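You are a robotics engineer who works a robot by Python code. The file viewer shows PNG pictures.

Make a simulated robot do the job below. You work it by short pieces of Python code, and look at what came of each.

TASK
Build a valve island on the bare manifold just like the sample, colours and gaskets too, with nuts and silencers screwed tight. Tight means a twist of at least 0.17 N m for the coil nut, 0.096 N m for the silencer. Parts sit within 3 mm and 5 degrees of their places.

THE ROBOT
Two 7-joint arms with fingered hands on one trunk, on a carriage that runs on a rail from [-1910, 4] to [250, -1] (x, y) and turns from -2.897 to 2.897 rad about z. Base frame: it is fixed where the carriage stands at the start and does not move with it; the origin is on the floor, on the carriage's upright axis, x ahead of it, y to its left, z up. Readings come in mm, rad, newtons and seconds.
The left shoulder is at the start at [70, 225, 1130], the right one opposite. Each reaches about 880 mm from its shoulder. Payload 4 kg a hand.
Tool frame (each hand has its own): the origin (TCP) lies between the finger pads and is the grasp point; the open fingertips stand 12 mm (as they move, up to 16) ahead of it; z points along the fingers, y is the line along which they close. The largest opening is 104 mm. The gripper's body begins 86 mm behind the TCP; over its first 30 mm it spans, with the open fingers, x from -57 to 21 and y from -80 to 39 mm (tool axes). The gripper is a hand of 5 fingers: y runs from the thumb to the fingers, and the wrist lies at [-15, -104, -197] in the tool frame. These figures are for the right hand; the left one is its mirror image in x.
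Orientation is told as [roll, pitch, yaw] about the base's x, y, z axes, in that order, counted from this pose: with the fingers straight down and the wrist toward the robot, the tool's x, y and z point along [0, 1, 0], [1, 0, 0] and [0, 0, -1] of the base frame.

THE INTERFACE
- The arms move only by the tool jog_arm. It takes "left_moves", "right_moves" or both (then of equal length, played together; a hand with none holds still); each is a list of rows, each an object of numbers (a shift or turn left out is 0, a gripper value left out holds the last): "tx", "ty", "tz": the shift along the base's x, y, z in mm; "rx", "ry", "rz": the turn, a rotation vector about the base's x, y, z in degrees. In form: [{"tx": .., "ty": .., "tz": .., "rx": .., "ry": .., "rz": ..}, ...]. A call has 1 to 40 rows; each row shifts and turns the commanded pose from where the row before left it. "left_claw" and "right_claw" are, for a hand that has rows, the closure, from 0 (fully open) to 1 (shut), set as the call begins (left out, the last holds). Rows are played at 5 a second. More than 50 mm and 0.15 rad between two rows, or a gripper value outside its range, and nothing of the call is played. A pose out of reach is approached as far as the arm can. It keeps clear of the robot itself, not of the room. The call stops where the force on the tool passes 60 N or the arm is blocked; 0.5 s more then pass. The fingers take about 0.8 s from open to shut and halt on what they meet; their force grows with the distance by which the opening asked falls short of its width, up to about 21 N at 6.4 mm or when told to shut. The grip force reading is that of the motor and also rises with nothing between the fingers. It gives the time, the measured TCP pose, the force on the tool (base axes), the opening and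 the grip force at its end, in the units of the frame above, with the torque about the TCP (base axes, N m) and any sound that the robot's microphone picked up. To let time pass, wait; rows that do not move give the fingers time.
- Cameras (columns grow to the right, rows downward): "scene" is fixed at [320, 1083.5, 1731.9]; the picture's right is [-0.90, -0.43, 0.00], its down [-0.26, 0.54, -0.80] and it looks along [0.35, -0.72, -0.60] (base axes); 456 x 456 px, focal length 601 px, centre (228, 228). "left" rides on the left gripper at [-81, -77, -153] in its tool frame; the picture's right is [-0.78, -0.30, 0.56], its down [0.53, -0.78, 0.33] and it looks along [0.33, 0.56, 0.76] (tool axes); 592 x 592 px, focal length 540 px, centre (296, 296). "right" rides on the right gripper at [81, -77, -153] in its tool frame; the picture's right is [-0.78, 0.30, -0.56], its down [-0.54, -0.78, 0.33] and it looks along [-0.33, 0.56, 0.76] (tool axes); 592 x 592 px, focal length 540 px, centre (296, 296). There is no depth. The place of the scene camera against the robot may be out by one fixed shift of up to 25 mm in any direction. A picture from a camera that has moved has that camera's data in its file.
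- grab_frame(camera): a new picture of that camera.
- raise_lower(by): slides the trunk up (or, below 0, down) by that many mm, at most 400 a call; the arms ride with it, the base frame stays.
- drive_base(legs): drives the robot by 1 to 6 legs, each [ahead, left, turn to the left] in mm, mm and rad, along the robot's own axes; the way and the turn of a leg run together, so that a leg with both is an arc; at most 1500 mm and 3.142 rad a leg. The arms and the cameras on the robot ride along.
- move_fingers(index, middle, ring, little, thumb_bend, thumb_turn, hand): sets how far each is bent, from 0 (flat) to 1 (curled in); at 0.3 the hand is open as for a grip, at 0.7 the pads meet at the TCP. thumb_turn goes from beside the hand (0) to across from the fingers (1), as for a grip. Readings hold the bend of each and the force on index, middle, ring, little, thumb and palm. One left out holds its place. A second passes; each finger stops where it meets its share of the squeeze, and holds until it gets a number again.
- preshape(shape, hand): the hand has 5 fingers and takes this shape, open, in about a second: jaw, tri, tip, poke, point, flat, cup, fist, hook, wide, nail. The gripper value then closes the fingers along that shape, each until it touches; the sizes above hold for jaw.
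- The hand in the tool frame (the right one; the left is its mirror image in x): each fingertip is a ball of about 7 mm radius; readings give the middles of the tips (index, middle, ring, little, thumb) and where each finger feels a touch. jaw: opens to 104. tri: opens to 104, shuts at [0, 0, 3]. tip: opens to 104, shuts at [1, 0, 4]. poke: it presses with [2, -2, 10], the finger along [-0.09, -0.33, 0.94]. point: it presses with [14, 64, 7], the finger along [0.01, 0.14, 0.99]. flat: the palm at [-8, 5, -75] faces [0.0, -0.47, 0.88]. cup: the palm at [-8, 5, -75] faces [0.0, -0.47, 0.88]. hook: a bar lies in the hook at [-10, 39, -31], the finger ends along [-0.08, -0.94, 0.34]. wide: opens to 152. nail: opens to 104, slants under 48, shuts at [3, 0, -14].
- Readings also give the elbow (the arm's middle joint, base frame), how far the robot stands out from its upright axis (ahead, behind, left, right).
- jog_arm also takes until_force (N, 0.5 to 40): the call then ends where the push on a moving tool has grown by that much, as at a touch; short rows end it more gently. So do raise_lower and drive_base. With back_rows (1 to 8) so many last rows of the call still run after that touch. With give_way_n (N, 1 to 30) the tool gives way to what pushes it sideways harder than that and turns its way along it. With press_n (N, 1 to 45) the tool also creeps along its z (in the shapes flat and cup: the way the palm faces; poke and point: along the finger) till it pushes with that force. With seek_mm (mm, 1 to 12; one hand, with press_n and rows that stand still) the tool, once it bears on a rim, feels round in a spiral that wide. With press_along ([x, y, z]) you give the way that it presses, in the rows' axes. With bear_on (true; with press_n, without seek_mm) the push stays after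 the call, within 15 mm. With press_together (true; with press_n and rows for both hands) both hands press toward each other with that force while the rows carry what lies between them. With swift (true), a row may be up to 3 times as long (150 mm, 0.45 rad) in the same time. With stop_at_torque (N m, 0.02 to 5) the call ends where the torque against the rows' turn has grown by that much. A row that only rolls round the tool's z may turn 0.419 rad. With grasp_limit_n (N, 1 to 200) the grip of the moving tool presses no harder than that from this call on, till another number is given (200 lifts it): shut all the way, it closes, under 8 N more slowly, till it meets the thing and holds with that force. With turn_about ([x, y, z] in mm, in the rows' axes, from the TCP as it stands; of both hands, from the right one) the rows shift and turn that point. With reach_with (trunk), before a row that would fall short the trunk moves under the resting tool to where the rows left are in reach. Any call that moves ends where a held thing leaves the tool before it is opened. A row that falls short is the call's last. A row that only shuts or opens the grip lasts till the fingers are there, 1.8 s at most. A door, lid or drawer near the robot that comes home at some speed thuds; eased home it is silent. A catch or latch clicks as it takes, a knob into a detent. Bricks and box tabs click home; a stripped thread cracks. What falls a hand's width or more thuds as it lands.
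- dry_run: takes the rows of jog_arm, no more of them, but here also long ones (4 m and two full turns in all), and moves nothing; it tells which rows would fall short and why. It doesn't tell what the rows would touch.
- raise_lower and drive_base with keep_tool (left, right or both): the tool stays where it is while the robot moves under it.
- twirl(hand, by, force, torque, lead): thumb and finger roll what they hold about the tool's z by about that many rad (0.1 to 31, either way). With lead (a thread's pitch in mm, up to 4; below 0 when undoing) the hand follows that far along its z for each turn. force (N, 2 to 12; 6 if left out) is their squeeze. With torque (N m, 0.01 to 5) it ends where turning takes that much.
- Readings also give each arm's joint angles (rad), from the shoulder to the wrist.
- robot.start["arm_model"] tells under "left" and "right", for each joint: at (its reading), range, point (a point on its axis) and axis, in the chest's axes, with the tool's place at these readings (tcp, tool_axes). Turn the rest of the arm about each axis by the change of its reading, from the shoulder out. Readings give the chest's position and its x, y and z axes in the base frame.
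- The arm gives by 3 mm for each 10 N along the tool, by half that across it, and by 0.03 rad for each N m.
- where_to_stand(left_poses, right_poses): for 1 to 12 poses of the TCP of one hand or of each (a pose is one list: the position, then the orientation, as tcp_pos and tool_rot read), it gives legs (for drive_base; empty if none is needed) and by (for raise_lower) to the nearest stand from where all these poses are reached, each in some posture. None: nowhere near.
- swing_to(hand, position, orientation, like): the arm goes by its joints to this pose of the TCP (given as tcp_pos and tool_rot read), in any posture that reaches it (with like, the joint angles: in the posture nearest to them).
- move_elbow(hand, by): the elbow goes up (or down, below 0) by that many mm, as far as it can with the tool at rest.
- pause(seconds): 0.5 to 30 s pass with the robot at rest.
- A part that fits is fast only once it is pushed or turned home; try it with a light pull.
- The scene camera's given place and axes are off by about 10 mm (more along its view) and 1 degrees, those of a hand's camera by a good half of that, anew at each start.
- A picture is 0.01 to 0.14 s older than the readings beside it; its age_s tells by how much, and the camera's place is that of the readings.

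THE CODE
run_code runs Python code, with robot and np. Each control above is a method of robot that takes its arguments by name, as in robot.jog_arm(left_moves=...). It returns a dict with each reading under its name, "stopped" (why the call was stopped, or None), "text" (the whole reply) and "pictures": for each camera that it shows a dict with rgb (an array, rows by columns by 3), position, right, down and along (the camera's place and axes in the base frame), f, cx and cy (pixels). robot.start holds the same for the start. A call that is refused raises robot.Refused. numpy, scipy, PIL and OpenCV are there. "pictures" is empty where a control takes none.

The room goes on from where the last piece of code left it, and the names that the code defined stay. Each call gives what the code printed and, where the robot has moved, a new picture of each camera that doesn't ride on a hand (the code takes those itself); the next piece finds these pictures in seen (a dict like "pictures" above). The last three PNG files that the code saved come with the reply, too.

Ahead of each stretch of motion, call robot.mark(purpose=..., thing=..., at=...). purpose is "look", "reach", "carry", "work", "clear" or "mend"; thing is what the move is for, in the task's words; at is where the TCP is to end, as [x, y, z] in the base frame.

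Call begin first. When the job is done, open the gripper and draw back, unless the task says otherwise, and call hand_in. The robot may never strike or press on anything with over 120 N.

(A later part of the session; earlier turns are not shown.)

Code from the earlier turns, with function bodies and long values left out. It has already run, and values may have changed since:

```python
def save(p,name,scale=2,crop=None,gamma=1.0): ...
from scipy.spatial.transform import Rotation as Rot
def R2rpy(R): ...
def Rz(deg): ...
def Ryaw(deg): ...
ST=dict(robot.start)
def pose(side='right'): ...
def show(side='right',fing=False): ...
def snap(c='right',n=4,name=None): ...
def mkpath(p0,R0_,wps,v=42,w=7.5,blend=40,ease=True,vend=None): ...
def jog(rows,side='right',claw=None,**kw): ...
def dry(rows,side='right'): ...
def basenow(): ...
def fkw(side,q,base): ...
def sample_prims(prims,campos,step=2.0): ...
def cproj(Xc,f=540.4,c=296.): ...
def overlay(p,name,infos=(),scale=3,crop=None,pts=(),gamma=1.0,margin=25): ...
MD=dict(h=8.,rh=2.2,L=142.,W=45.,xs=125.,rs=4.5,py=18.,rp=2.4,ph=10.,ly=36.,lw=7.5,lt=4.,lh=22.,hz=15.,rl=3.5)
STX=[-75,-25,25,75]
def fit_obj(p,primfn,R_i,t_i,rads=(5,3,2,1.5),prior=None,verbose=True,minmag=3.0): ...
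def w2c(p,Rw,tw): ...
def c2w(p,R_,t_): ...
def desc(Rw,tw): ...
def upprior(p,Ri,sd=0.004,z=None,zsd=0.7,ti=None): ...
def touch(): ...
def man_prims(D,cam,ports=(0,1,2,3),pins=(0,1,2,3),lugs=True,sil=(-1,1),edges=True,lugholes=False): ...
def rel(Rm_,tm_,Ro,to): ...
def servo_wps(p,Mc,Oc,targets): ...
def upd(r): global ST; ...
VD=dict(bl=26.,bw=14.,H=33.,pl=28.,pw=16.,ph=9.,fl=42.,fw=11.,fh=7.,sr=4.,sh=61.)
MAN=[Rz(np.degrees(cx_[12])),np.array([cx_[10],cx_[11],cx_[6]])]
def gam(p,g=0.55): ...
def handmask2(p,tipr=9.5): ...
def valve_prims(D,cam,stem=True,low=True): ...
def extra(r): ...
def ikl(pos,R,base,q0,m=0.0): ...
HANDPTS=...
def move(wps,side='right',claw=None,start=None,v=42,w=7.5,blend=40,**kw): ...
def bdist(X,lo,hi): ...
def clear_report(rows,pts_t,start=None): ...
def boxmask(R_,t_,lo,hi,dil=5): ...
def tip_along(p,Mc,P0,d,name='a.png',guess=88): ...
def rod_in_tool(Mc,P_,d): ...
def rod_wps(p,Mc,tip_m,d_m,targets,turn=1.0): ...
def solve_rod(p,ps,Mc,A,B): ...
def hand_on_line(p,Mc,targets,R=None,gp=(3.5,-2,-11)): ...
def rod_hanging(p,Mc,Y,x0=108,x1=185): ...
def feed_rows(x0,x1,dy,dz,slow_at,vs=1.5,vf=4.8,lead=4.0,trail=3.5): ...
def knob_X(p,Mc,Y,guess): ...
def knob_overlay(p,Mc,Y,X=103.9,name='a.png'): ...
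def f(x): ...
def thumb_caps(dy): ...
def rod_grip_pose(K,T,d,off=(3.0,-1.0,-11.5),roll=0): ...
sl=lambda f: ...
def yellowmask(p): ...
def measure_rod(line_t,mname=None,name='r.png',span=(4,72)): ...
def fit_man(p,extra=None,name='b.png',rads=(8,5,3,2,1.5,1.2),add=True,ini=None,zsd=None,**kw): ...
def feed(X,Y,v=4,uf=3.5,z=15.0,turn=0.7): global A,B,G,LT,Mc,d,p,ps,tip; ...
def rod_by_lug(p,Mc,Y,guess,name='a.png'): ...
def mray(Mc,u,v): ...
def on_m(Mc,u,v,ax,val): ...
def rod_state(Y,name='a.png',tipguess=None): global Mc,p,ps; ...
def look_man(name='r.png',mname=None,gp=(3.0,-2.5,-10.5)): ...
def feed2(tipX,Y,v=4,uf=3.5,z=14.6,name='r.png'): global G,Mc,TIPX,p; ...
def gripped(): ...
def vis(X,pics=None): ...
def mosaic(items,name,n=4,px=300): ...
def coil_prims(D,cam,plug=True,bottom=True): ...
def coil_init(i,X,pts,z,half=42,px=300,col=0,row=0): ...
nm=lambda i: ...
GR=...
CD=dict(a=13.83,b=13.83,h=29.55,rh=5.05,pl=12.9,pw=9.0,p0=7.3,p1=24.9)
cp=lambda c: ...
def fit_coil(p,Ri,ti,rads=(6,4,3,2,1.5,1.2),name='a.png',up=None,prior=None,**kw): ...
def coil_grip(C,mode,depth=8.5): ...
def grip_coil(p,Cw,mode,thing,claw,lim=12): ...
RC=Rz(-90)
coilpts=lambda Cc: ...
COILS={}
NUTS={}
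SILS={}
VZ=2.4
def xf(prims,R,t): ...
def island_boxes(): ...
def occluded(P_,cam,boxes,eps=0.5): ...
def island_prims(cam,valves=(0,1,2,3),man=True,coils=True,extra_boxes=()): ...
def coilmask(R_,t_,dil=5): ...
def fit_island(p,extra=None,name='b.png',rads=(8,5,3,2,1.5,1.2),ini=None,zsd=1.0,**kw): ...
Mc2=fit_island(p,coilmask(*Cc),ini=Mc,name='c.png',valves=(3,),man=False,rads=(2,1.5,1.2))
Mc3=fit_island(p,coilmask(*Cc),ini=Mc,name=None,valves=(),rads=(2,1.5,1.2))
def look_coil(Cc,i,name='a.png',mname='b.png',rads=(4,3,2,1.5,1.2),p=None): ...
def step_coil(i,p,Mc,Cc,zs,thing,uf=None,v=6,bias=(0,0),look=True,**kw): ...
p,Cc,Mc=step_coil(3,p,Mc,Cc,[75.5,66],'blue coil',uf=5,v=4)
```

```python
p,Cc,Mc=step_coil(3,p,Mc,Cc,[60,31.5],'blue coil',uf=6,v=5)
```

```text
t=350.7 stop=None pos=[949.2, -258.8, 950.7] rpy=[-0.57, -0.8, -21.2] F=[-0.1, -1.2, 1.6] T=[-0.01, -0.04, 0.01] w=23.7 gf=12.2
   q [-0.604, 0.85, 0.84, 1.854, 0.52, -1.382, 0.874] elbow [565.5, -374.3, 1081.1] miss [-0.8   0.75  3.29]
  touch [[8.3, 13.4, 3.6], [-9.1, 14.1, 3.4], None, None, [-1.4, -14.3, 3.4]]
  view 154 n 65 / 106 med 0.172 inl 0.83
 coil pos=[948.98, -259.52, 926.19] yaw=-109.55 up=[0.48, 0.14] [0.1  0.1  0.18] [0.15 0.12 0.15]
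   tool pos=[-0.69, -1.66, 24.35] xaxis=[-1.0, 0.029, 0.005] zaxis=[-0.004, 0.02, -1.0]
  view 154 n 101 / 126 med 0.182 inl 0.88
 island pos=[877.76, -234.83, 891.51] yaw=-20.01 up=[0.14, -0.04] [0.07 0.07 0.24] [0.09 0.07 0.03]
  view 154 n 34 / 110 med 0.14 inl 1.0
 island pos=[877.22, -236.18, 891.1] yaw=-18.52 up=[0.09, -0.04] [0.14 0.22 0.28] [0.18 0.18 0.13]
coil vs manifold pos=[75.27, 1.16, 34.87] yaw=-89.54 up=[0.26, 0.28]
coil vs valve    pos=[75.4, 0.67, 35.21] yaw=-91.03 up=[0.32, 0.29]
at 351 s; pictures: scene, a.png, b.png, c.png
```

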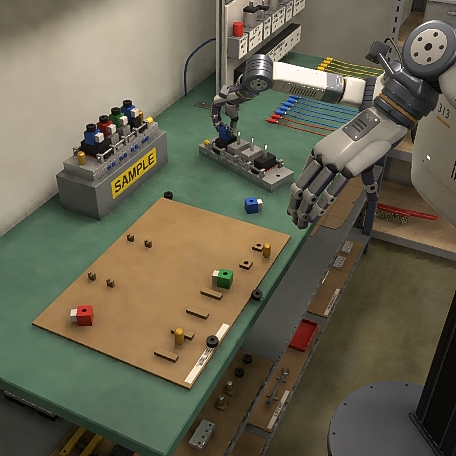

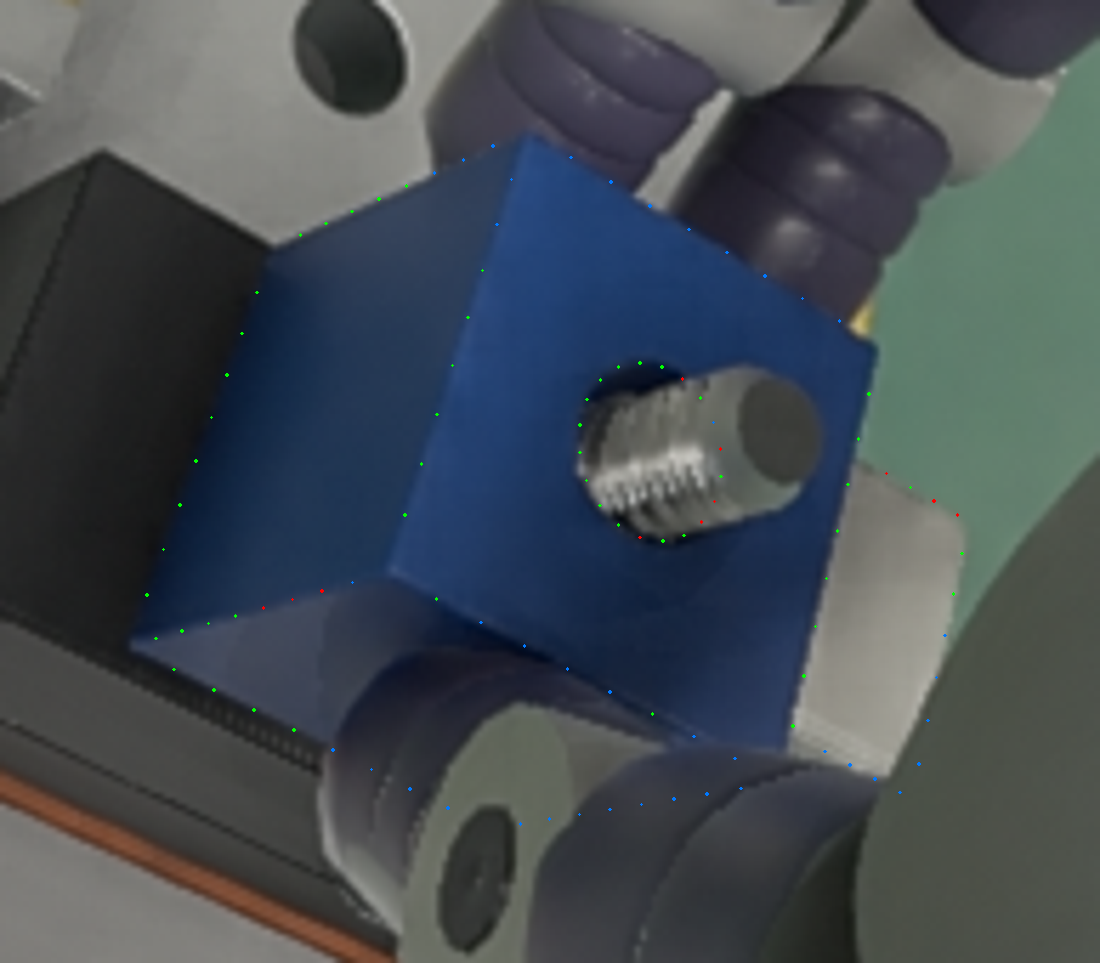

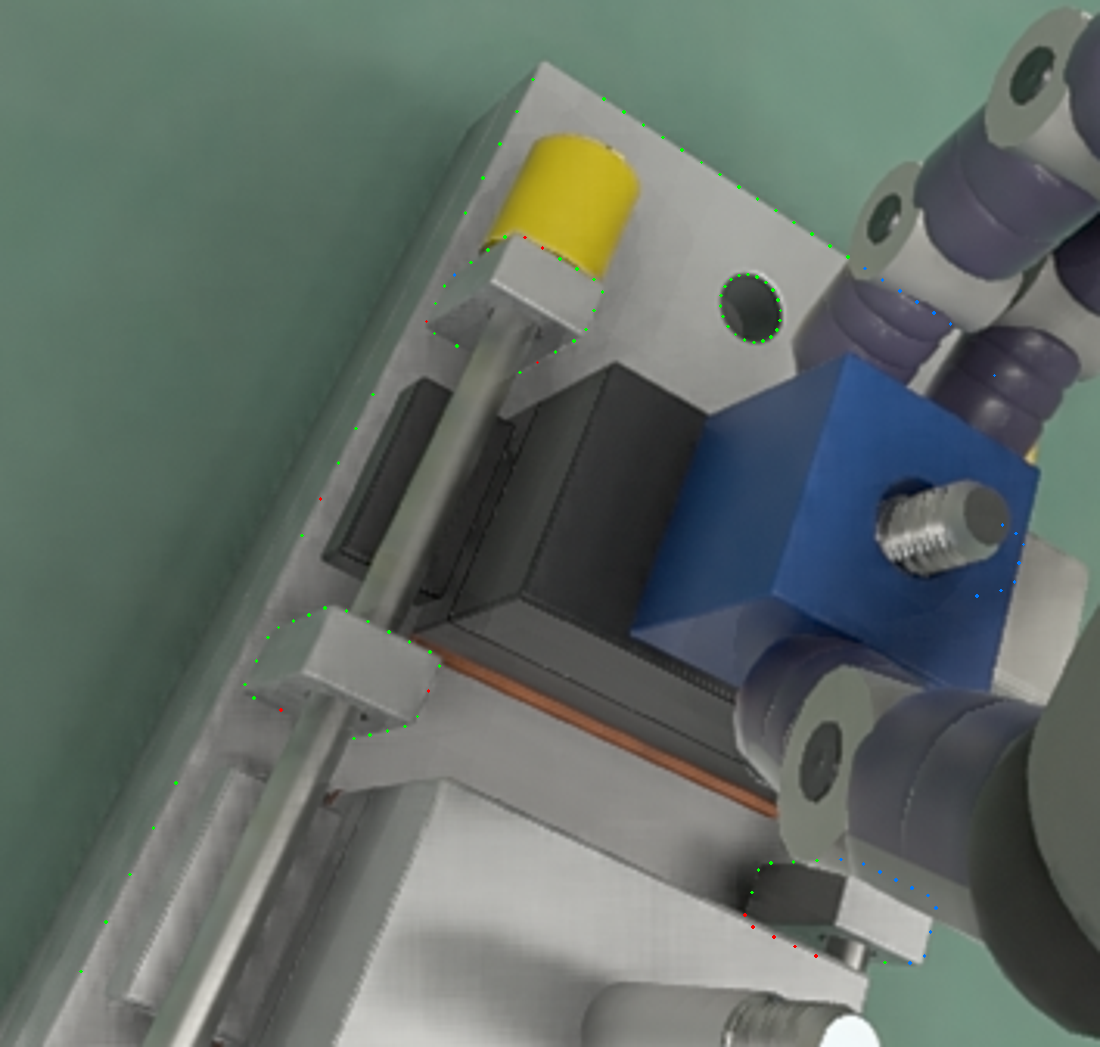

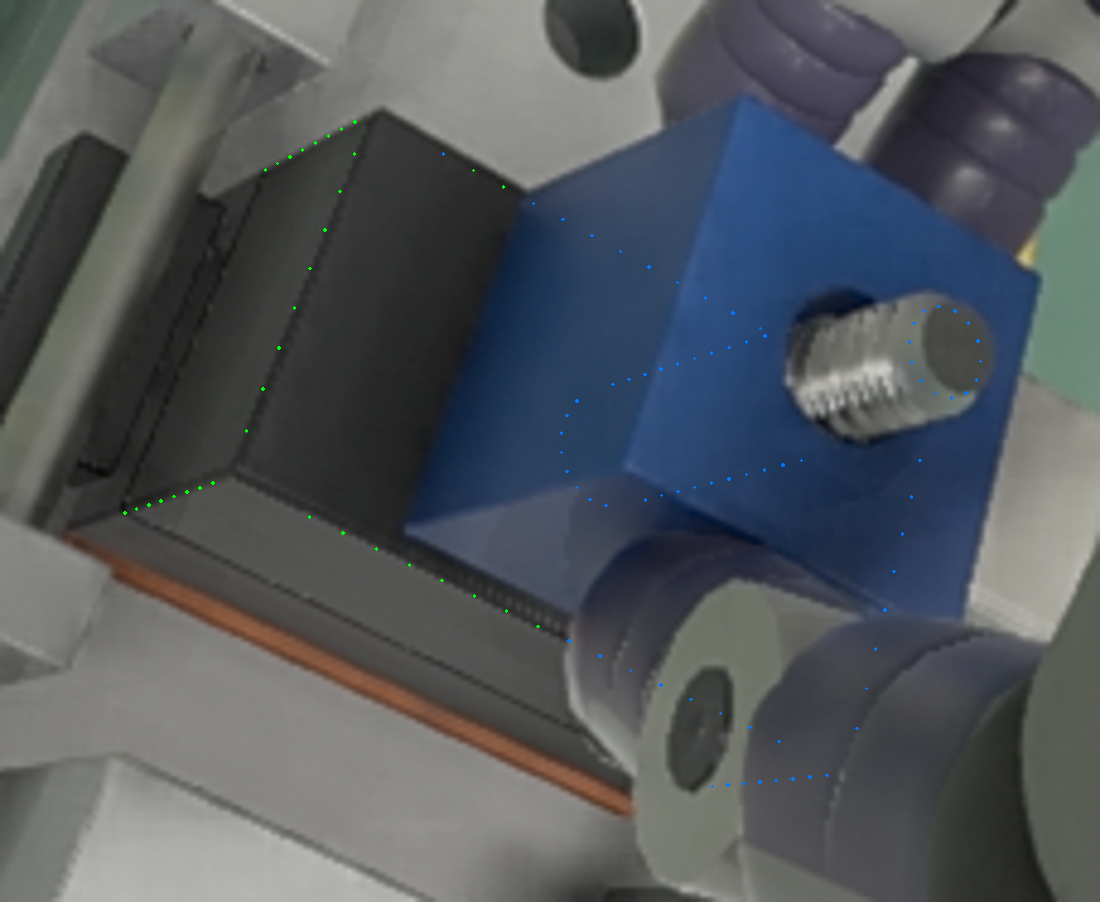

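```python
p0,_=pose(); robot.mark(purpose='work',thing='blue coil',at=[float(v) for v in p0])
r=jog([{}]*4,press_n=8); show(); extra(r); touch()
p,Cc,Mc=look_coil(Cc,3,mname=None)
```

```text
t=351.6 stop=None pos=[950.7, -257.6, 949.2] rpy=[-0.46, -1.03, -21.08] F=[0.2, -0.8, 7.3] T=[0.01, 0.03, 0.01] w=23.7 gf=11.9
  >> []
  touch [[7.7, 13.0, 4.8], [-8.5, 13.9, 3.2], None, None, [-0.2, -14.3, 3.2]]
  view 155 n 65 / 106 med 0.15 inl 0.83
 coil pos=[949.38, -259.07, 925.45] yaw=-109.65 up=[-0.09, 0.19] [0.1  0.1  0.18] [0.16 0.1  0.12]
   tool pos=[-0.67, -1.66, 23.94] xaxis=[-1.0, 0.025, 0.006] zaxis=[-0.005, 0.015, -1.0]
  view 155 n 99 / 126 med 0.171 inl 0.91
 island pos=[878.17, -234.39, 891.02] yaw=-19.95 up=[0.11, -0.04] [0.08 0.07 0.25] [0.1  0.07 0.03]
  view 155 n 34 / 110 med 0.148 inl 1.0
 island pos=[877.51, -235.32, 891.02] yaw=-18.68 up=[0.16, -0.03] [0.13 0.21 0.28] [0.18 0.17 0.13]
coil vs manifold pos=[75.29, 1.1, 34.58] yaw=-89.71 up=[-0.27, 0.15]
coil vs valve    pos=[75.6, 0.51, 34.64] yaw=-90.97 up=[-0.31, 0.13]
at 352 s; pictures: scene, a.png
```

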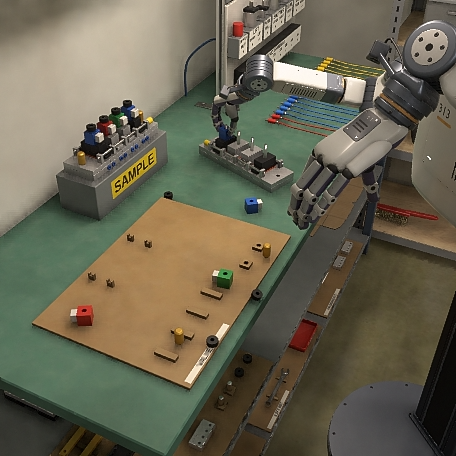

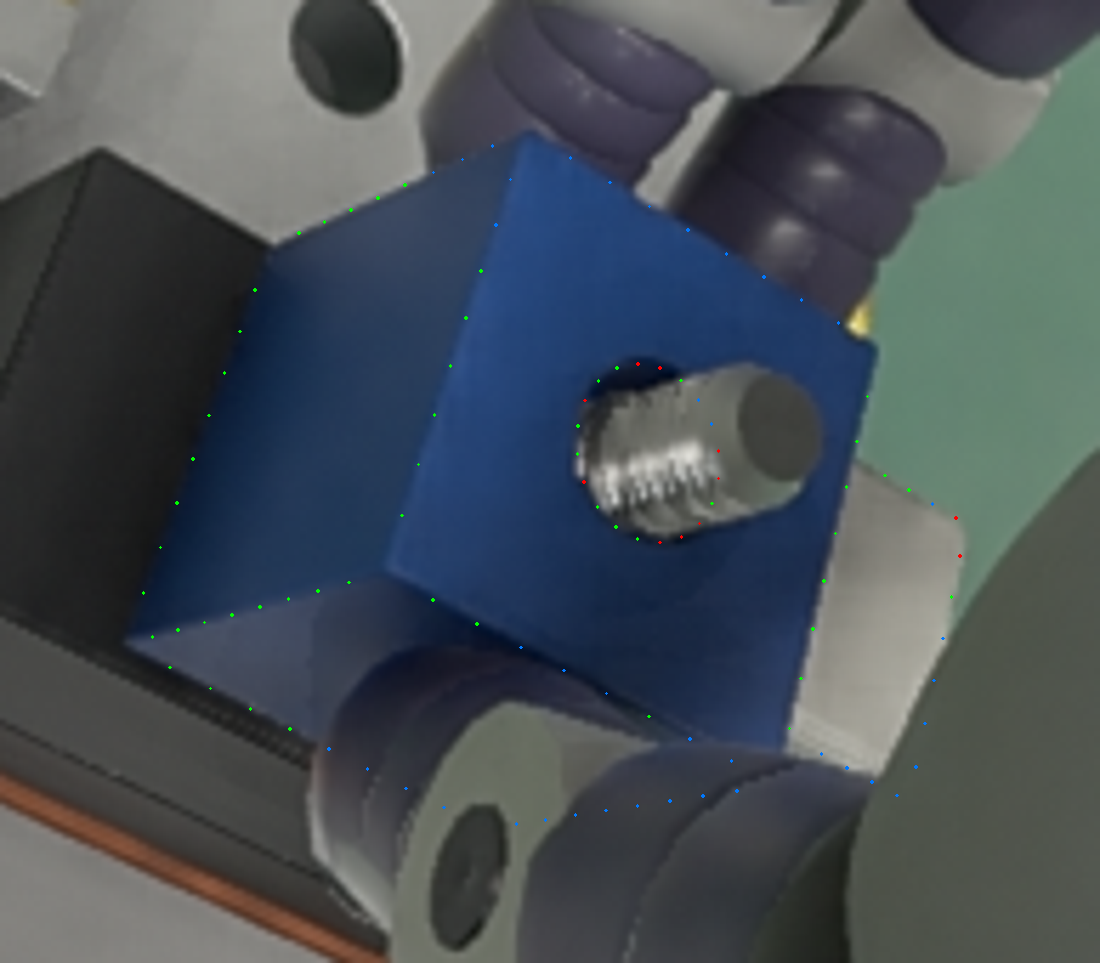

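```python
COILS[3]='blue'; CZ=34.5
Pg,Rg=coil_grip(GR,'side'); print(Pg,np.degrees(R2rpy(Rg)))
p0,R0_=pose()
wps=[(p0+[0,0,50],None),((900,-150,1015),Ryaw(5)),(Pg+[0,0,75],Rg)]
rows=mkpath(p0,R0_,wps); print(len(rows)); print(dry(rows)['text'][:500])
clear_report(rows,[[0,0,12],[0,30,12],[0,-30,12]])
rows2=mkpath(p0,R0_,wps+[(Pg,None)]); print(dry(rows2)['text'][:300])
```

```text
[710.06 234.14 893.45] [-0.08 -0.12 99.05]
19
every row is in reach
right fingertips at the last pose, as now bent (base frame): [[699.0, 250.0, 960.0], [715.0, 254.0, 961.0], [734.0, 234.0, 1029.0], [746.0, 235.0, 1035.0], [713.0, 214.0, 961.0]]
[ 951. -258.  961.] [-0.61  0.86  0.87  1.86  0.53 -1.4   0.87] 0.0 [ 567. -373. 1085.] held: sample 147 man 0 zmin 949 | hand: sample 121 man 84 | arm: man 183
[ 949. -253.  996.] [-0.61  0.89  0.94  1.91  0.58 -1.48  0.84] 0.0 [ 575. -375. 1093.] held: sample 145 man 18 zmin 984 | hand: sample 121 man 108 | arm: man 209
[ 935. -225. 1004.] [-0.62  0.89  0.94  1.98  0.64 -1.48  0.79] 0.0 [ 573. -377. 1094.] held: sample 136 man 32 zmin 992 | hand: sample 115 man 102 | arm: man 214
[ 921. -195. 1008.] [-0.63  0.89  0.93  2.05  0.69 -1.47  0.73] 0.0 [ 572. -377. 1095.] held: sample 136 man 50 zmin 996 | hand: sample 121 man 103 | arm: man 218
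[ 907. -165. 1013.] [-0.63  0.9   0.91  2.11  0.74 -1.46  0.69] 0.0 [ 575. -378. 1098.] held: sample 146 man 69 zmin 1001 | hand: sample 137 man 113 | arm: man 222
[ 892. -135. 1013.] [-0.63  0.92  0.88  2.15  0.79 -1.43  0.64] 0.0 [ 578. -378. 1100.] held: sample 161 man 85 zmin 1001 | hand: sample 139 man 126 | arm: man 224
[ 878. -105. 1010.] [-0.63  0.93  0.83  2.2   0.82 -1.39  0.6 ] 0.0 [ 583. -377. 1103.] held: sample 176 man 93 zmin 998 | hand: sample 147 man 143 | arm: man 223
[ 863.  -74. 1006.] [-0.62  0.96  0.76  2.23  0.85 -1.35  0.57] 0.0 [ 591. -376. 1108.] held: sample 193 man 105 zmin 994 | hand: sample 157 man 147 | arm: man 223
[ 848.  -44. 1002.] [-0.6   1.    0.69  2.25  0.88 -1.3   0.53] 0.0 [ 603. -374. 1114.] held: sample 209 man 119 zmin 990 | hand: sample 168 man 153 | arm: man 224
[833. -15. 999.] [-0.57  1.06  0.6   2.27  0.91 -1.25  0.51] 0.0 [ 618. -369. 1124.] held: sample 226 man 138 zmin 987 | hand: sample 181 man 163 | arm: man 223
[818.  15. 995.] [-0.52  1.13  0.49  2.27  0.94 -1.18  0.49] 0.0 [ 638. -363. 1137.] held: sample 244 man 161 zmin 983 | hand: sample 194 man 177 | arm: man 224
[803.  46. 991.] [-0.42  1.22  0.33  2.27  0.97 -1.1   0.47] 0.0 [ 662. -353. 1156.] held: sample 262 man 187 zmin 979 | hand: sample 209 man 196 | arm: man 227
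[788.  76. 988.] [-0.19  1.23  0.09  2.26  1.   -1.09  0.41] 0.0 [ 681. -334. 1152.] held: sample 280 man 213 zmin 976 | hand: sample 225 man 211 | arm: man 220
[774. 106. 984.] [ 0.03  1.15 -0.1   2.23  1.01 -1.15  0.29] 0.0 [ 690. -307. 1124.] held: sample 298 man 241 zmin 972 | hand: sample 241 man 230 | arm: man 199
[759. 135. 980.] [ 0.18  1.05 -0.24  2.2   1.03 -1.2   0.17] 0.0 [ 697. -277. 1100.] held: sample 316 man 270 zmin 968 | hand: sample 259 man 253 | arm: man 176
[744. 165. 977.] [ 0.31  0.96 -0.34  2.15  1.05 -1.25  0.06] 0.0 [ 704. -245. 1080.] held: sample 336 man 300 zmin 965 | hand: sample 281 man 280 | arm: man 154
[729. 196. 973.] [ 0.41  0.87 -0.43  2.1   1.07 -1.29 -0.05] 0.0 [ 709. -210. 1066.] held: sample 354 man 331 zmin 961 | hand: sample 300 man 310 | arm: man 136
[715. 225. 970.] [ 0.49  0.79 -0.51  2.03  1.09 -1.32 -0.16] 0.0 [ 712. -177. 1056.] held: sample 366 man 362 zmin 957 | hand: sample 304 man 341 | arm: man 131
[710. 234. 968.] [ 0.52  0.76 -0.53  2.01  1.1  -1.33 -0.19] 0.0 [ 713. -166. 1054.] held: sample 370 man 371 zmin 956 | hand: sample 306 man 351 | arm: man 132
every row is in reach
right fingertips at the last pose, as now bent (base frame): [[698.0, 250.0, 885.0], [715.0, 254.0, 886.0], [734.0, 234.0, 954.0], [746.0, 235.0, 960.0], [713.0, 214.0, 886.0]]
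at 352 s; pictures: scene
```

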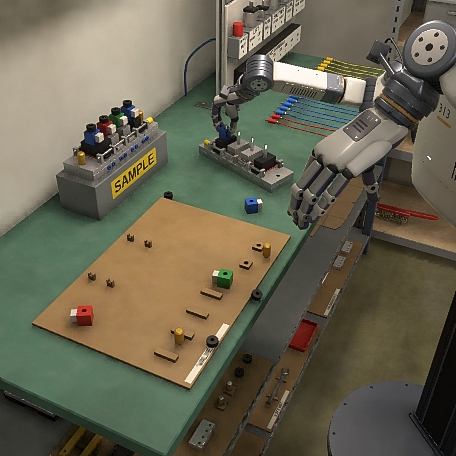

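```python
def release_coil(i,colour,claw=0.65,up=55):
    p0,_=pose(); robot.mark(purpose='clear',thing=colour+' coil',at=[float(p0[0]),float(p0[1]),float(p0[2]+up)])
    r=jog([{'tz':2.5},{}],claw=claw); COILS[i]=colour; show(fing=True); touch()
release_coil(3,'blue')
assert not ST.get('right_touch')
p=snap('right',3); p['mask']=handmask2(p); p,Cc,Mc=look_coil(Cc,3,mname=None,p=p)
p0,R0_=pose()
wps=[(p0+[0,0,52],None),((925,-130,1015),Ryaw(25)),((850,60,1000),Ryaw(70)),(Pg+[0,0,72],Rg)]
rows=mkpath(p0,R0_,wps); clear_report(rows,[[0,0,12],[0,30,12],[0,-30,12]])
```

```text
t=352.5 stop=None pos=[950.0, -257.5, 947.3] rpy=[-0.52, -0.69, -21.08] F=[-0.6, 0.9, -0.5] T=[-0.02, 0.03, 0.0] w=36.2 gf=0.0
  tips=[[7.9, 25.1, 4.2], [-9.4, 26.6, 4.2], [-24.8, -4.9, -61.9], [-37.4, -6.8, -67.6], [-0.4, -26.4, 3.5]] ff=[0.0, 0.0, 0.0, 0.0, 0.0, 0.1] bend=[0.56, 0.56, 1.0, 1.0, 0.58, 1.0] q=[-0.602, 0.846, 0.834, 1.852, 0.517, -1.379, 0.876] elbow=[562.1, -373.6, 1082.0]
  touch None
  view 156 n 79 / 106 med 0.127 inl 0.84
 coil pos=[948.88, -258.46, 925.49] yaw=-109.98 up=[0.49, -0.19] [0.09 0.08 0.15] [0.11 0.1  0.11]
   tool pos=[-0.81, -1.48, 21.78] xaxis=[-1.0, 0.02, 0.01] zaxis=[-0.009, 0.022, -1.0]
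  view 156 n 92 / 120 med 0.216 inl 0.88
 island pos=[878.06, -234.12, 890.36] yaw=-19.87 up=[-0.02, 0.06] [0.08 0.07 0.27] [0.1  0.07 0.03]
  view 156 n 34 / 54 med 0.124 inl 0.94
 island pos=[877.21, -234.63, 891.18] yaw=-18.74 up=[0.02, 0.07] [0.13 0.2  0.28] [0.18 0.17 0.12]
coil vs manifold pos=[74.9, 1.16, 35.07] yaw=-90.11 up=[0.57, -0.06]
coil vs valve    pos=[75.52, 0.42, 34.3] yaw=-91.24 up=[0.53, -0.09]
[ 950. -258.  959.] [-0.61  0.85  0.86  1.87  0.53 -1.41  0.87] 0.0 [ 567. -373. 1083.] held: sample 147 man 0 zmin 946 | hand: sample 121 man 82 | arm: man 181
[ 950. -256.  995.] [-0.61  0.89  0.94  1.9   0.59 -1.48  0.84] 0.0 [ 576. -375. 1093.] held: sample 146 man 16 zmin 982 | hand: sample 121 man 107 | arm: man 208
[ 946. -238. 1002.] [-0.62  0.9   0.95  1.93  0.64 -1.46  0.76] 0.0 [ 576. -376. 1095.] held: sample 135 man 26 zmin 989 | hand: sample 111 man 106 | arm: man 213
[ 942. -218. 1004.] [-0.62  0.9   0.95  1.95  0.7  -1.43  0.68] 0.0 [ 577. -377. 1097.] held: sample 125 man 36 zmin 992 | hand: sample 105 man 103 | arm: man 215
[ 938. -198. 1007.] [-0.63  0.91  0.94  1.97  0.76 -1.39  0.59] 0.0 [ 579. -378. 1099.] held: sample 119 man 48 zmin 994 | hand: sample 106 man 105 | arm: man 217
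[ 934. -178. 1009.] [-0.63  0.93  0.93  1.98  0.83 -1.36  0.51] 0.0 [ 582. -378. 1103.] held: sample 119 man 61 zmin 997 | hand: sample 113 man 112 | arm: man 218
[ 931. -159. 1011.] [-0.63  0.94  0.92  1.99  0.9  -1.33  0.42] 0.0 [ 587. -378. 1106.] held: sample 123 man 75 zmin 999 | hand: sample 102 man 124 | arm: man 219
[ 927. -139. 1014.] [-0.62  0.97  0.9   1.99  0.97 -1.3   0.33] 0.0 [ 594. -377. 1111.] held: sample 128 man 87 zmin 1002 | hand: sample 95 man 141 | arm: man 220
[ 918. -113. 1014.] [-0.61  1.    0.86  2.    1.03 -1.27  0.26] 0.0 [ 602. -376. 1116.] held: sample 139 man 97 zmin 1002 | hand: sample 99 man 150 | arm: man 220
[ 906.  -83. 1011.] [-0.59  1.03  0.79  2.02  1.08 -1.23  0.21] 0.0 [ 612. -373. 1122.] held: sample 153 man 111 zmin 999 | hand: sample 108 man 154 | arm: man 218
[ 894.  -52. 1009.] [-0.57  1.08  0.72  2.04  1.13 -1.19  0.16] 0.0 [ 625. -370. 1131.] held: sample 167 man 127 zmin 997 | hand: sample 118 man 162 | arm: man 217
[ 882.  -22. 1006.] [-0.53  1.14  0.63  2.04  1.19 -1.14  0.12] 0.0 [ 641. -365. 1143.] held: sample 182 man 146 zmin 994 | hand: sample 130 man 174 | arm: man 218
[ 870.    9. 1004.] [-0.48  1.22  0.51  2.04  1.25 -1.07  0.08] 0.0 [ 660. -358. 1162.] held: sample 197 man 166 zmin 992 | hand: sample 143 man 191 | arm: man 223
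[ 858.   39. 1002.] [-0.4   1.34  0.35  2.03  1.33 -0.96  0.04] 0.0 [ 684. -348. 1192.] held: sample 212 man 187 zmin 990 | hand: sample 156 man 210 | arm: man 234
[842.  70. 998.] [-0.08  1.3   0.04  2.03  1.33 -1.01 -0.03] 0.0 [ 697. -328. 1173.] held: sample 232 man 210 zmin 986 | hand: sample 175 man 229 | arm: man 223
[817. 101. 992.] [ 0.12  1.19 -0.13  2.05  1.27 -1.1  -0.05] 0.0 [ 703. -303. 1140.] held: sample 259 man 235 zmin 980 | hand: sample 202 man 243 | arm: man 200
[792. 132. 986.] [ 0.25  1.09 -0.24  2.06  1.22 -1.17 -0.08] 0.0 [ 709. -275. 1113.] held: sample 287 man 263 zmin 974 | hand: sample 230 man 261 | arm: man 178
[767. 164. 979.] [ 0.35  0.99 -0.35  2.06  1.17 -1.23 -0.1 ] 0.0 [ 713. -244. 1090.] held: sample 316 man 295 zmin 967 | hand: sample 263 man 284 | arm: man 156
[742. 194. 973.] [ 0.43  0.89 -0.44  2.05  1.14 -1.27 -0.14] 0.0 [ 715. -211. 1072.] held: sample 340 man 327 zmin 961 | hand: sample 283 man 311 | arm: man 137
[717. 225. 967.] [ 0.5   0.79 -0.52  2.02  1.1  -1.3  -0.17] 0.0 [ 715. -178. 1058.] held: sample 363 man 361 zmin 955 | hand: sample 301 man 341 | arm: man 130
[710. 234. 965.] [ 0.52  0.77 -0.54  2.01  1.1  -1.31 -0.18] 0.0 [ 715. -168. 1054.] held: sample 370 man 371 zmin 953 | hand: sample 306 man 350 | arm: man 130
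at 353 s; pictures: scene, a.png
```

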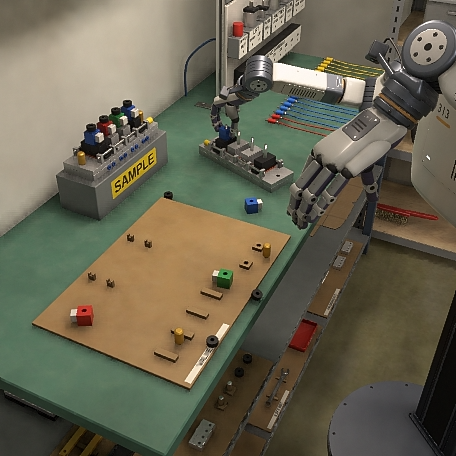

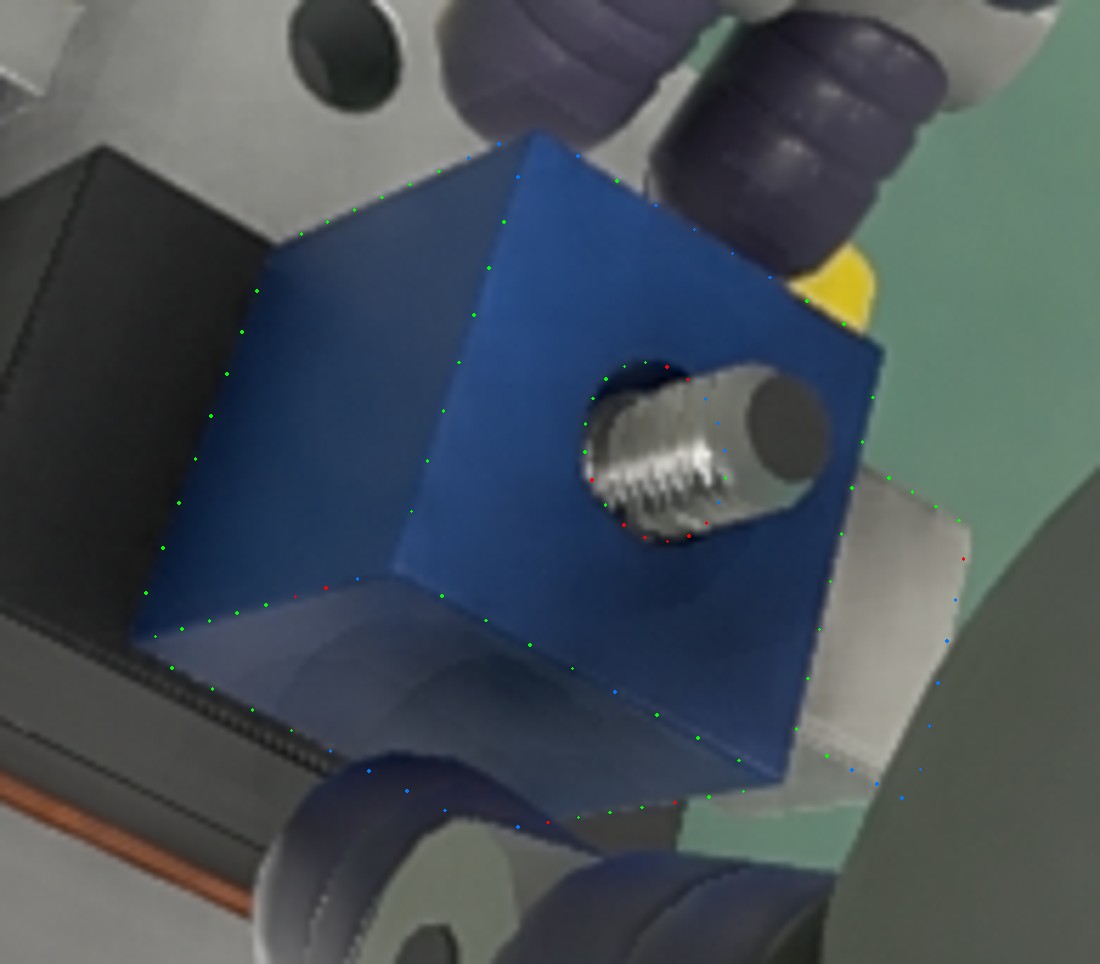

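```python
def swing_report(q0,q1,b,pts_t=((0,0,12),(0,30,12),(0,-30,12)),n=11):
    for s in np.linspace(0,1,n):
        a,R_,pts=fkw('right',q0+(q1-q0)*s,b); X=np.array(pts_t)@R_.T+a; H=HANDPTS[3:]@R_.T+a; wr=a+R_@[-15,-104,-197]; el=pts[3]; arm=el+np.linspace(0,1,10)[:,None]*(wr-el)
        dm=lambda X:min(bdist((X-MAN[1])@MAN[0],(-90,-27,0),(90,15,78)).min(),bdist((X-MAN[1])@MAN[0],(-142,-45,-30),(142,45,34)).min())
        ds=lambda X:bdist(X,(1083,-165,860),(1250,165,1065)).min()
        print(np.round(a),np.degrees(R2rpy(R_)).round(),np.round(el),'held: sample %.0f man %.0f zmin %.0f | hand: sample %.0f man %.0f | arm: man %.0f'%(ds(X),dm(X),X[:,2].min(),ds(H),dm(H),dm(arm)))
b=basenow(); qa=ikl(p0+[0,0,58],R0_,b,np.array(ST['right_joint angles']))[0]
for seed in ([0.5,0.77,-0.54,2.0,1.1,-1.31,-0.18],[0.3,0.9,-0.3,2.0,1.1,-1.31,-0.18]):
    qb,e,el=ikl(Pg+[0,0,72],Rg,b,np.array(seed)); print(qb.round(2),e,el.round()); swing_report(qa,qb,b)
```

```text
[ 0.52  0.77 -0.54  2.01  1.1  -1.31 -0.18] 0.0 [ 715. -168. 1054.]
[ 950. -257. 1005.] [ -1.  -1. -21.] [ 579. -375. 1095.] held: sample 147 man 24 zmin 993 | hand: sample 125 man 105 | arm: man 204
[ 942. -199.  978.] [  0.   3. -10.] [ 590. -358. 1079.] held: sample 119 man 35 zmin 964 | hand: sample 90 man 67 | arm: man 178
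[ 930. -139.  957.] [1. 6. 1.] [ 602. -340. 1065.] held: sample 125 man 56 zmin 942 | hand: sample 99 man 71 | arm: man 158
[914. -78. 944.] [ 3.  8. 13.] [ 615. -321. 1053.] held: sample 142 man 98 zmin 928 | hand: sample 105 man 99 | arm: man 144
[893. -19. 936.] [ 5.  8. 26.] [ 628. -300. 1045.] held: sample 165 man 141 zmin 920 | hand: sample 116 man 124 | arm: man 137
[869.  37. 935.] [ 6.  8. 38.] [ 642. -279. 1039.] held: sample 192 man 181 zmin 919 | hand: sample 135 man 161 | arm: man 134
[842.  89. 938.] [ 7.  6. 51.] [ 657. -257. 1036.] held: sample 224 man 218 zmin 923 | hand: sample 162 man 194 | arm: man 131
[811. 135. 943.] [ 7.  4. 63.] [ 672. -234. 1036.] held: sample 260 man 254 zmin 929 | hand: sample 195 man 230 | arm: man 125
[778. 175. 951.] [ 5.  2. 75.] [ 686. -212. 1039.] held: sample 301 man 290 zmin 938 | hand: sample 238 man 266 | arm: man 121
[744. 208. 958.] [ 3.  1. 87.] [ 701. -189. 1045.] held: sample 341 man 323 zmin 946 | hand: sample 283 man 303 | arm: man 119
[710. 234. 965.] [-0. -0. 99.] [ 715. -168. 1054.] held: sample 370 man 352 zmin 953 | hand: sample 306 man 332 | arm: man 121
[ 0.47  0.71 -0.46  2.01  1.06 -1.38 -0.22] 0.0 [ 702. -160. 1037.]
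[ 950. -257. 1005.] [ -1.  -1. -21.] [ 579. -375. 1095.] held: sample 147 man 24 zmin 993 | hand: sample 125 man 105 | arm: man 204
[ 940. -203.  976.] [ -0.   4. -11.] [ 588. -359. 1078.] held: sample 122 man 30 zmin 963 | hand: sample 93 man 66 | arm: man 178
[ 927. -146.  954.] [1. 7. 1.] [ 598. -341. 1063.] held: sample 128 man 49 zmin 939 | hand: sample 101 man 63 | arm: man 157
[911. -88. 940.] [ 3.  9. 12.] [ 609. -321. 1050.] held: sample 145 man 87 zmin 923 | hand: sample 108 man 93 | arm: man 143
[891. -30. 931.] [ 5.  9. 25.] [ 621. -300. 1039.] held: sample 168 man 129 zmin 914 | hand: sample 119 man 115 | arm: man 135
[867.  25. 929.] [ 6.  9. 37.] [ 634. -278. 1031.] held: sample 194 man 170 zmin 912 | hand: sample 137 man 150 | arm: man 132
[840.  78. 931.] [ 7.  7. 49.] [ 647. -255. 1027.] held: sample 225 man 207 zmin 915 | hand: sample 162 man 184 | arm: man 130
[811. 126. 937.] [ 7.  5. 62.] [ 661. -232. 1025.] held: sample 260 man 245 zmin 923 | hand: sample 194 man 221 | arm: man 121
[779. 168. 946.] [ 5.  3. 74.] [ 675. -208. 1026.] held: sample 299 man 283 zmin 932 | hand: sample 236 man 259 | arm: man 116
[745. 205. 956.] [ 3.  1. 87.] [ 689. -183. 1030.] held: sample 341 man 319 zmin 943 | hand: sample 283 man 299 | arm: man 118
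[710. 234. 965.] [-0. -0. 99.] [ 702. -160. 1037.] held: sample 370 man 352 zmin 953 | hand: sample 306 man 332 | arm: man 122
at 353 s; pictures: none, as the robot has not moved
```

```python
def swing(pos,R,seed):
    qb,e,el=ikl(pos,R,basenow(),np.array(seed,float)); assert e<1
    r=upd(robot.swing_to(hand='right',position=[float(v) for v in pos],orientation=[float(v) for v in R2rpy(R)],like=[float(v) for v in qb])); show(); print('   q',ST['right_joint angles'],'elbow',ST['right_elbow'],'miss',pose()[0]-pos); extra(r); return r
robot.mark(purpose='reach',thing='green coil',at=[float(v) for v in Pg])
move([(p0+[0,0,52],None),((930,-170,1018),Ryaw(0))])
qb=ikl(Pg+[0,0,72],Rg,basenow(),np.array([0.5,0.77,-0.54,2.0,1.1,-1.31,-0.18]))[0]
swing_report(np.array(ST['right_joint angles']),qb,basenow(),n=6)
swing(Pg+[0,0,72],Rg,qb)
p=snap('right',4); p['mask']=handmask2(p); save(p,'r.png',2)
Cc=fit_coil(p,*w2c(p,*GR),rads=(10,6,4,3,2,1.5,1.2),up=0.005)
```

```text
t=354.2 stop=None pos=[930.0, -170.7, 1020.0] rpy=[0.23, 0.34, -0.23] F=[-0.1, -0.8, -0.6] T=[0.03, -0.01, 0.0] w=37.5 gf=0.0
   q [-0.593, 0.953, 0.897, 2.023, 0.761, -1.456, 0.686] elbow [595.4, -377.4, 1106.4] miss [ 0.  -0.7  2. ]
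[ 931. -170. 1020.] [ 0.  0. -0.] [ 593. -374. 1105.] held: sample 122 man 66 zmin 1008 | hand: sample 115 man 114 | arm: man 211
[904. -81. 976.] [ 3.  5. 18.] [ 612. -342. 1074.] held: sample 152 man 99 zmin 962 | hand: sample 114 man 120 | arm: man 171
[867.  14. 954.] [ 6.  6. 37.] [ 635. -303. 1052.] held: sample 194 man 160 zmin 939 | hand: sample 139 man 148 | arm: man 147
[821. 103. 949.] [ 7.  4. 58.] [ 661. -259. 1041.] held: sample 248 man 225 zmin 935 | hand: sample 184 man 206 | arm: man 135
[766. 178. 956.] [ 5.  1. 78.] [ 688. -213. 1041.] held: sample 314 man 293 zmin 943 | hand: sample 253 man 270 | arm: man 121
[710. 234. 965.] [-0. -0. 99.] [ 715. -168. 1054.] held: sample 370 man 352 zmin 953 | hand: sample 306 man 332 | arm: man 121
t=357.3 stop=None pos=[709.6, 234.1, 965.6] rpy=[-0.17, -0.11, 99.06] F=[0.0, 0.1, 1.8] T=[-0.03, -0.03, -0.01] w=37.5 gf=0.1
   q [0.529, 0.77, -0.552, 2.005, 1.098, -1.309, -0.178] elbow [719.7, -166.8, 1056.4] miss [-0.46 -0.04  0.15]
  >> []
  view 157 n 94 / 106 med 0.139 inl 0.96
 coil pos=[709.96, 232.78, 869.56] yaw=9.23 up=[-0.17, -0.03] [0.1  0.09 0.27] [0.12 0.12 0.12]
   tool pos=[0.51, -1.5, 96.15] xaxis=[-1.0, 0.003, -0.0] zaxis=[0.0, 0.001, -1.0]
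at 357 s; pictures: scene, r.png, a.png
```

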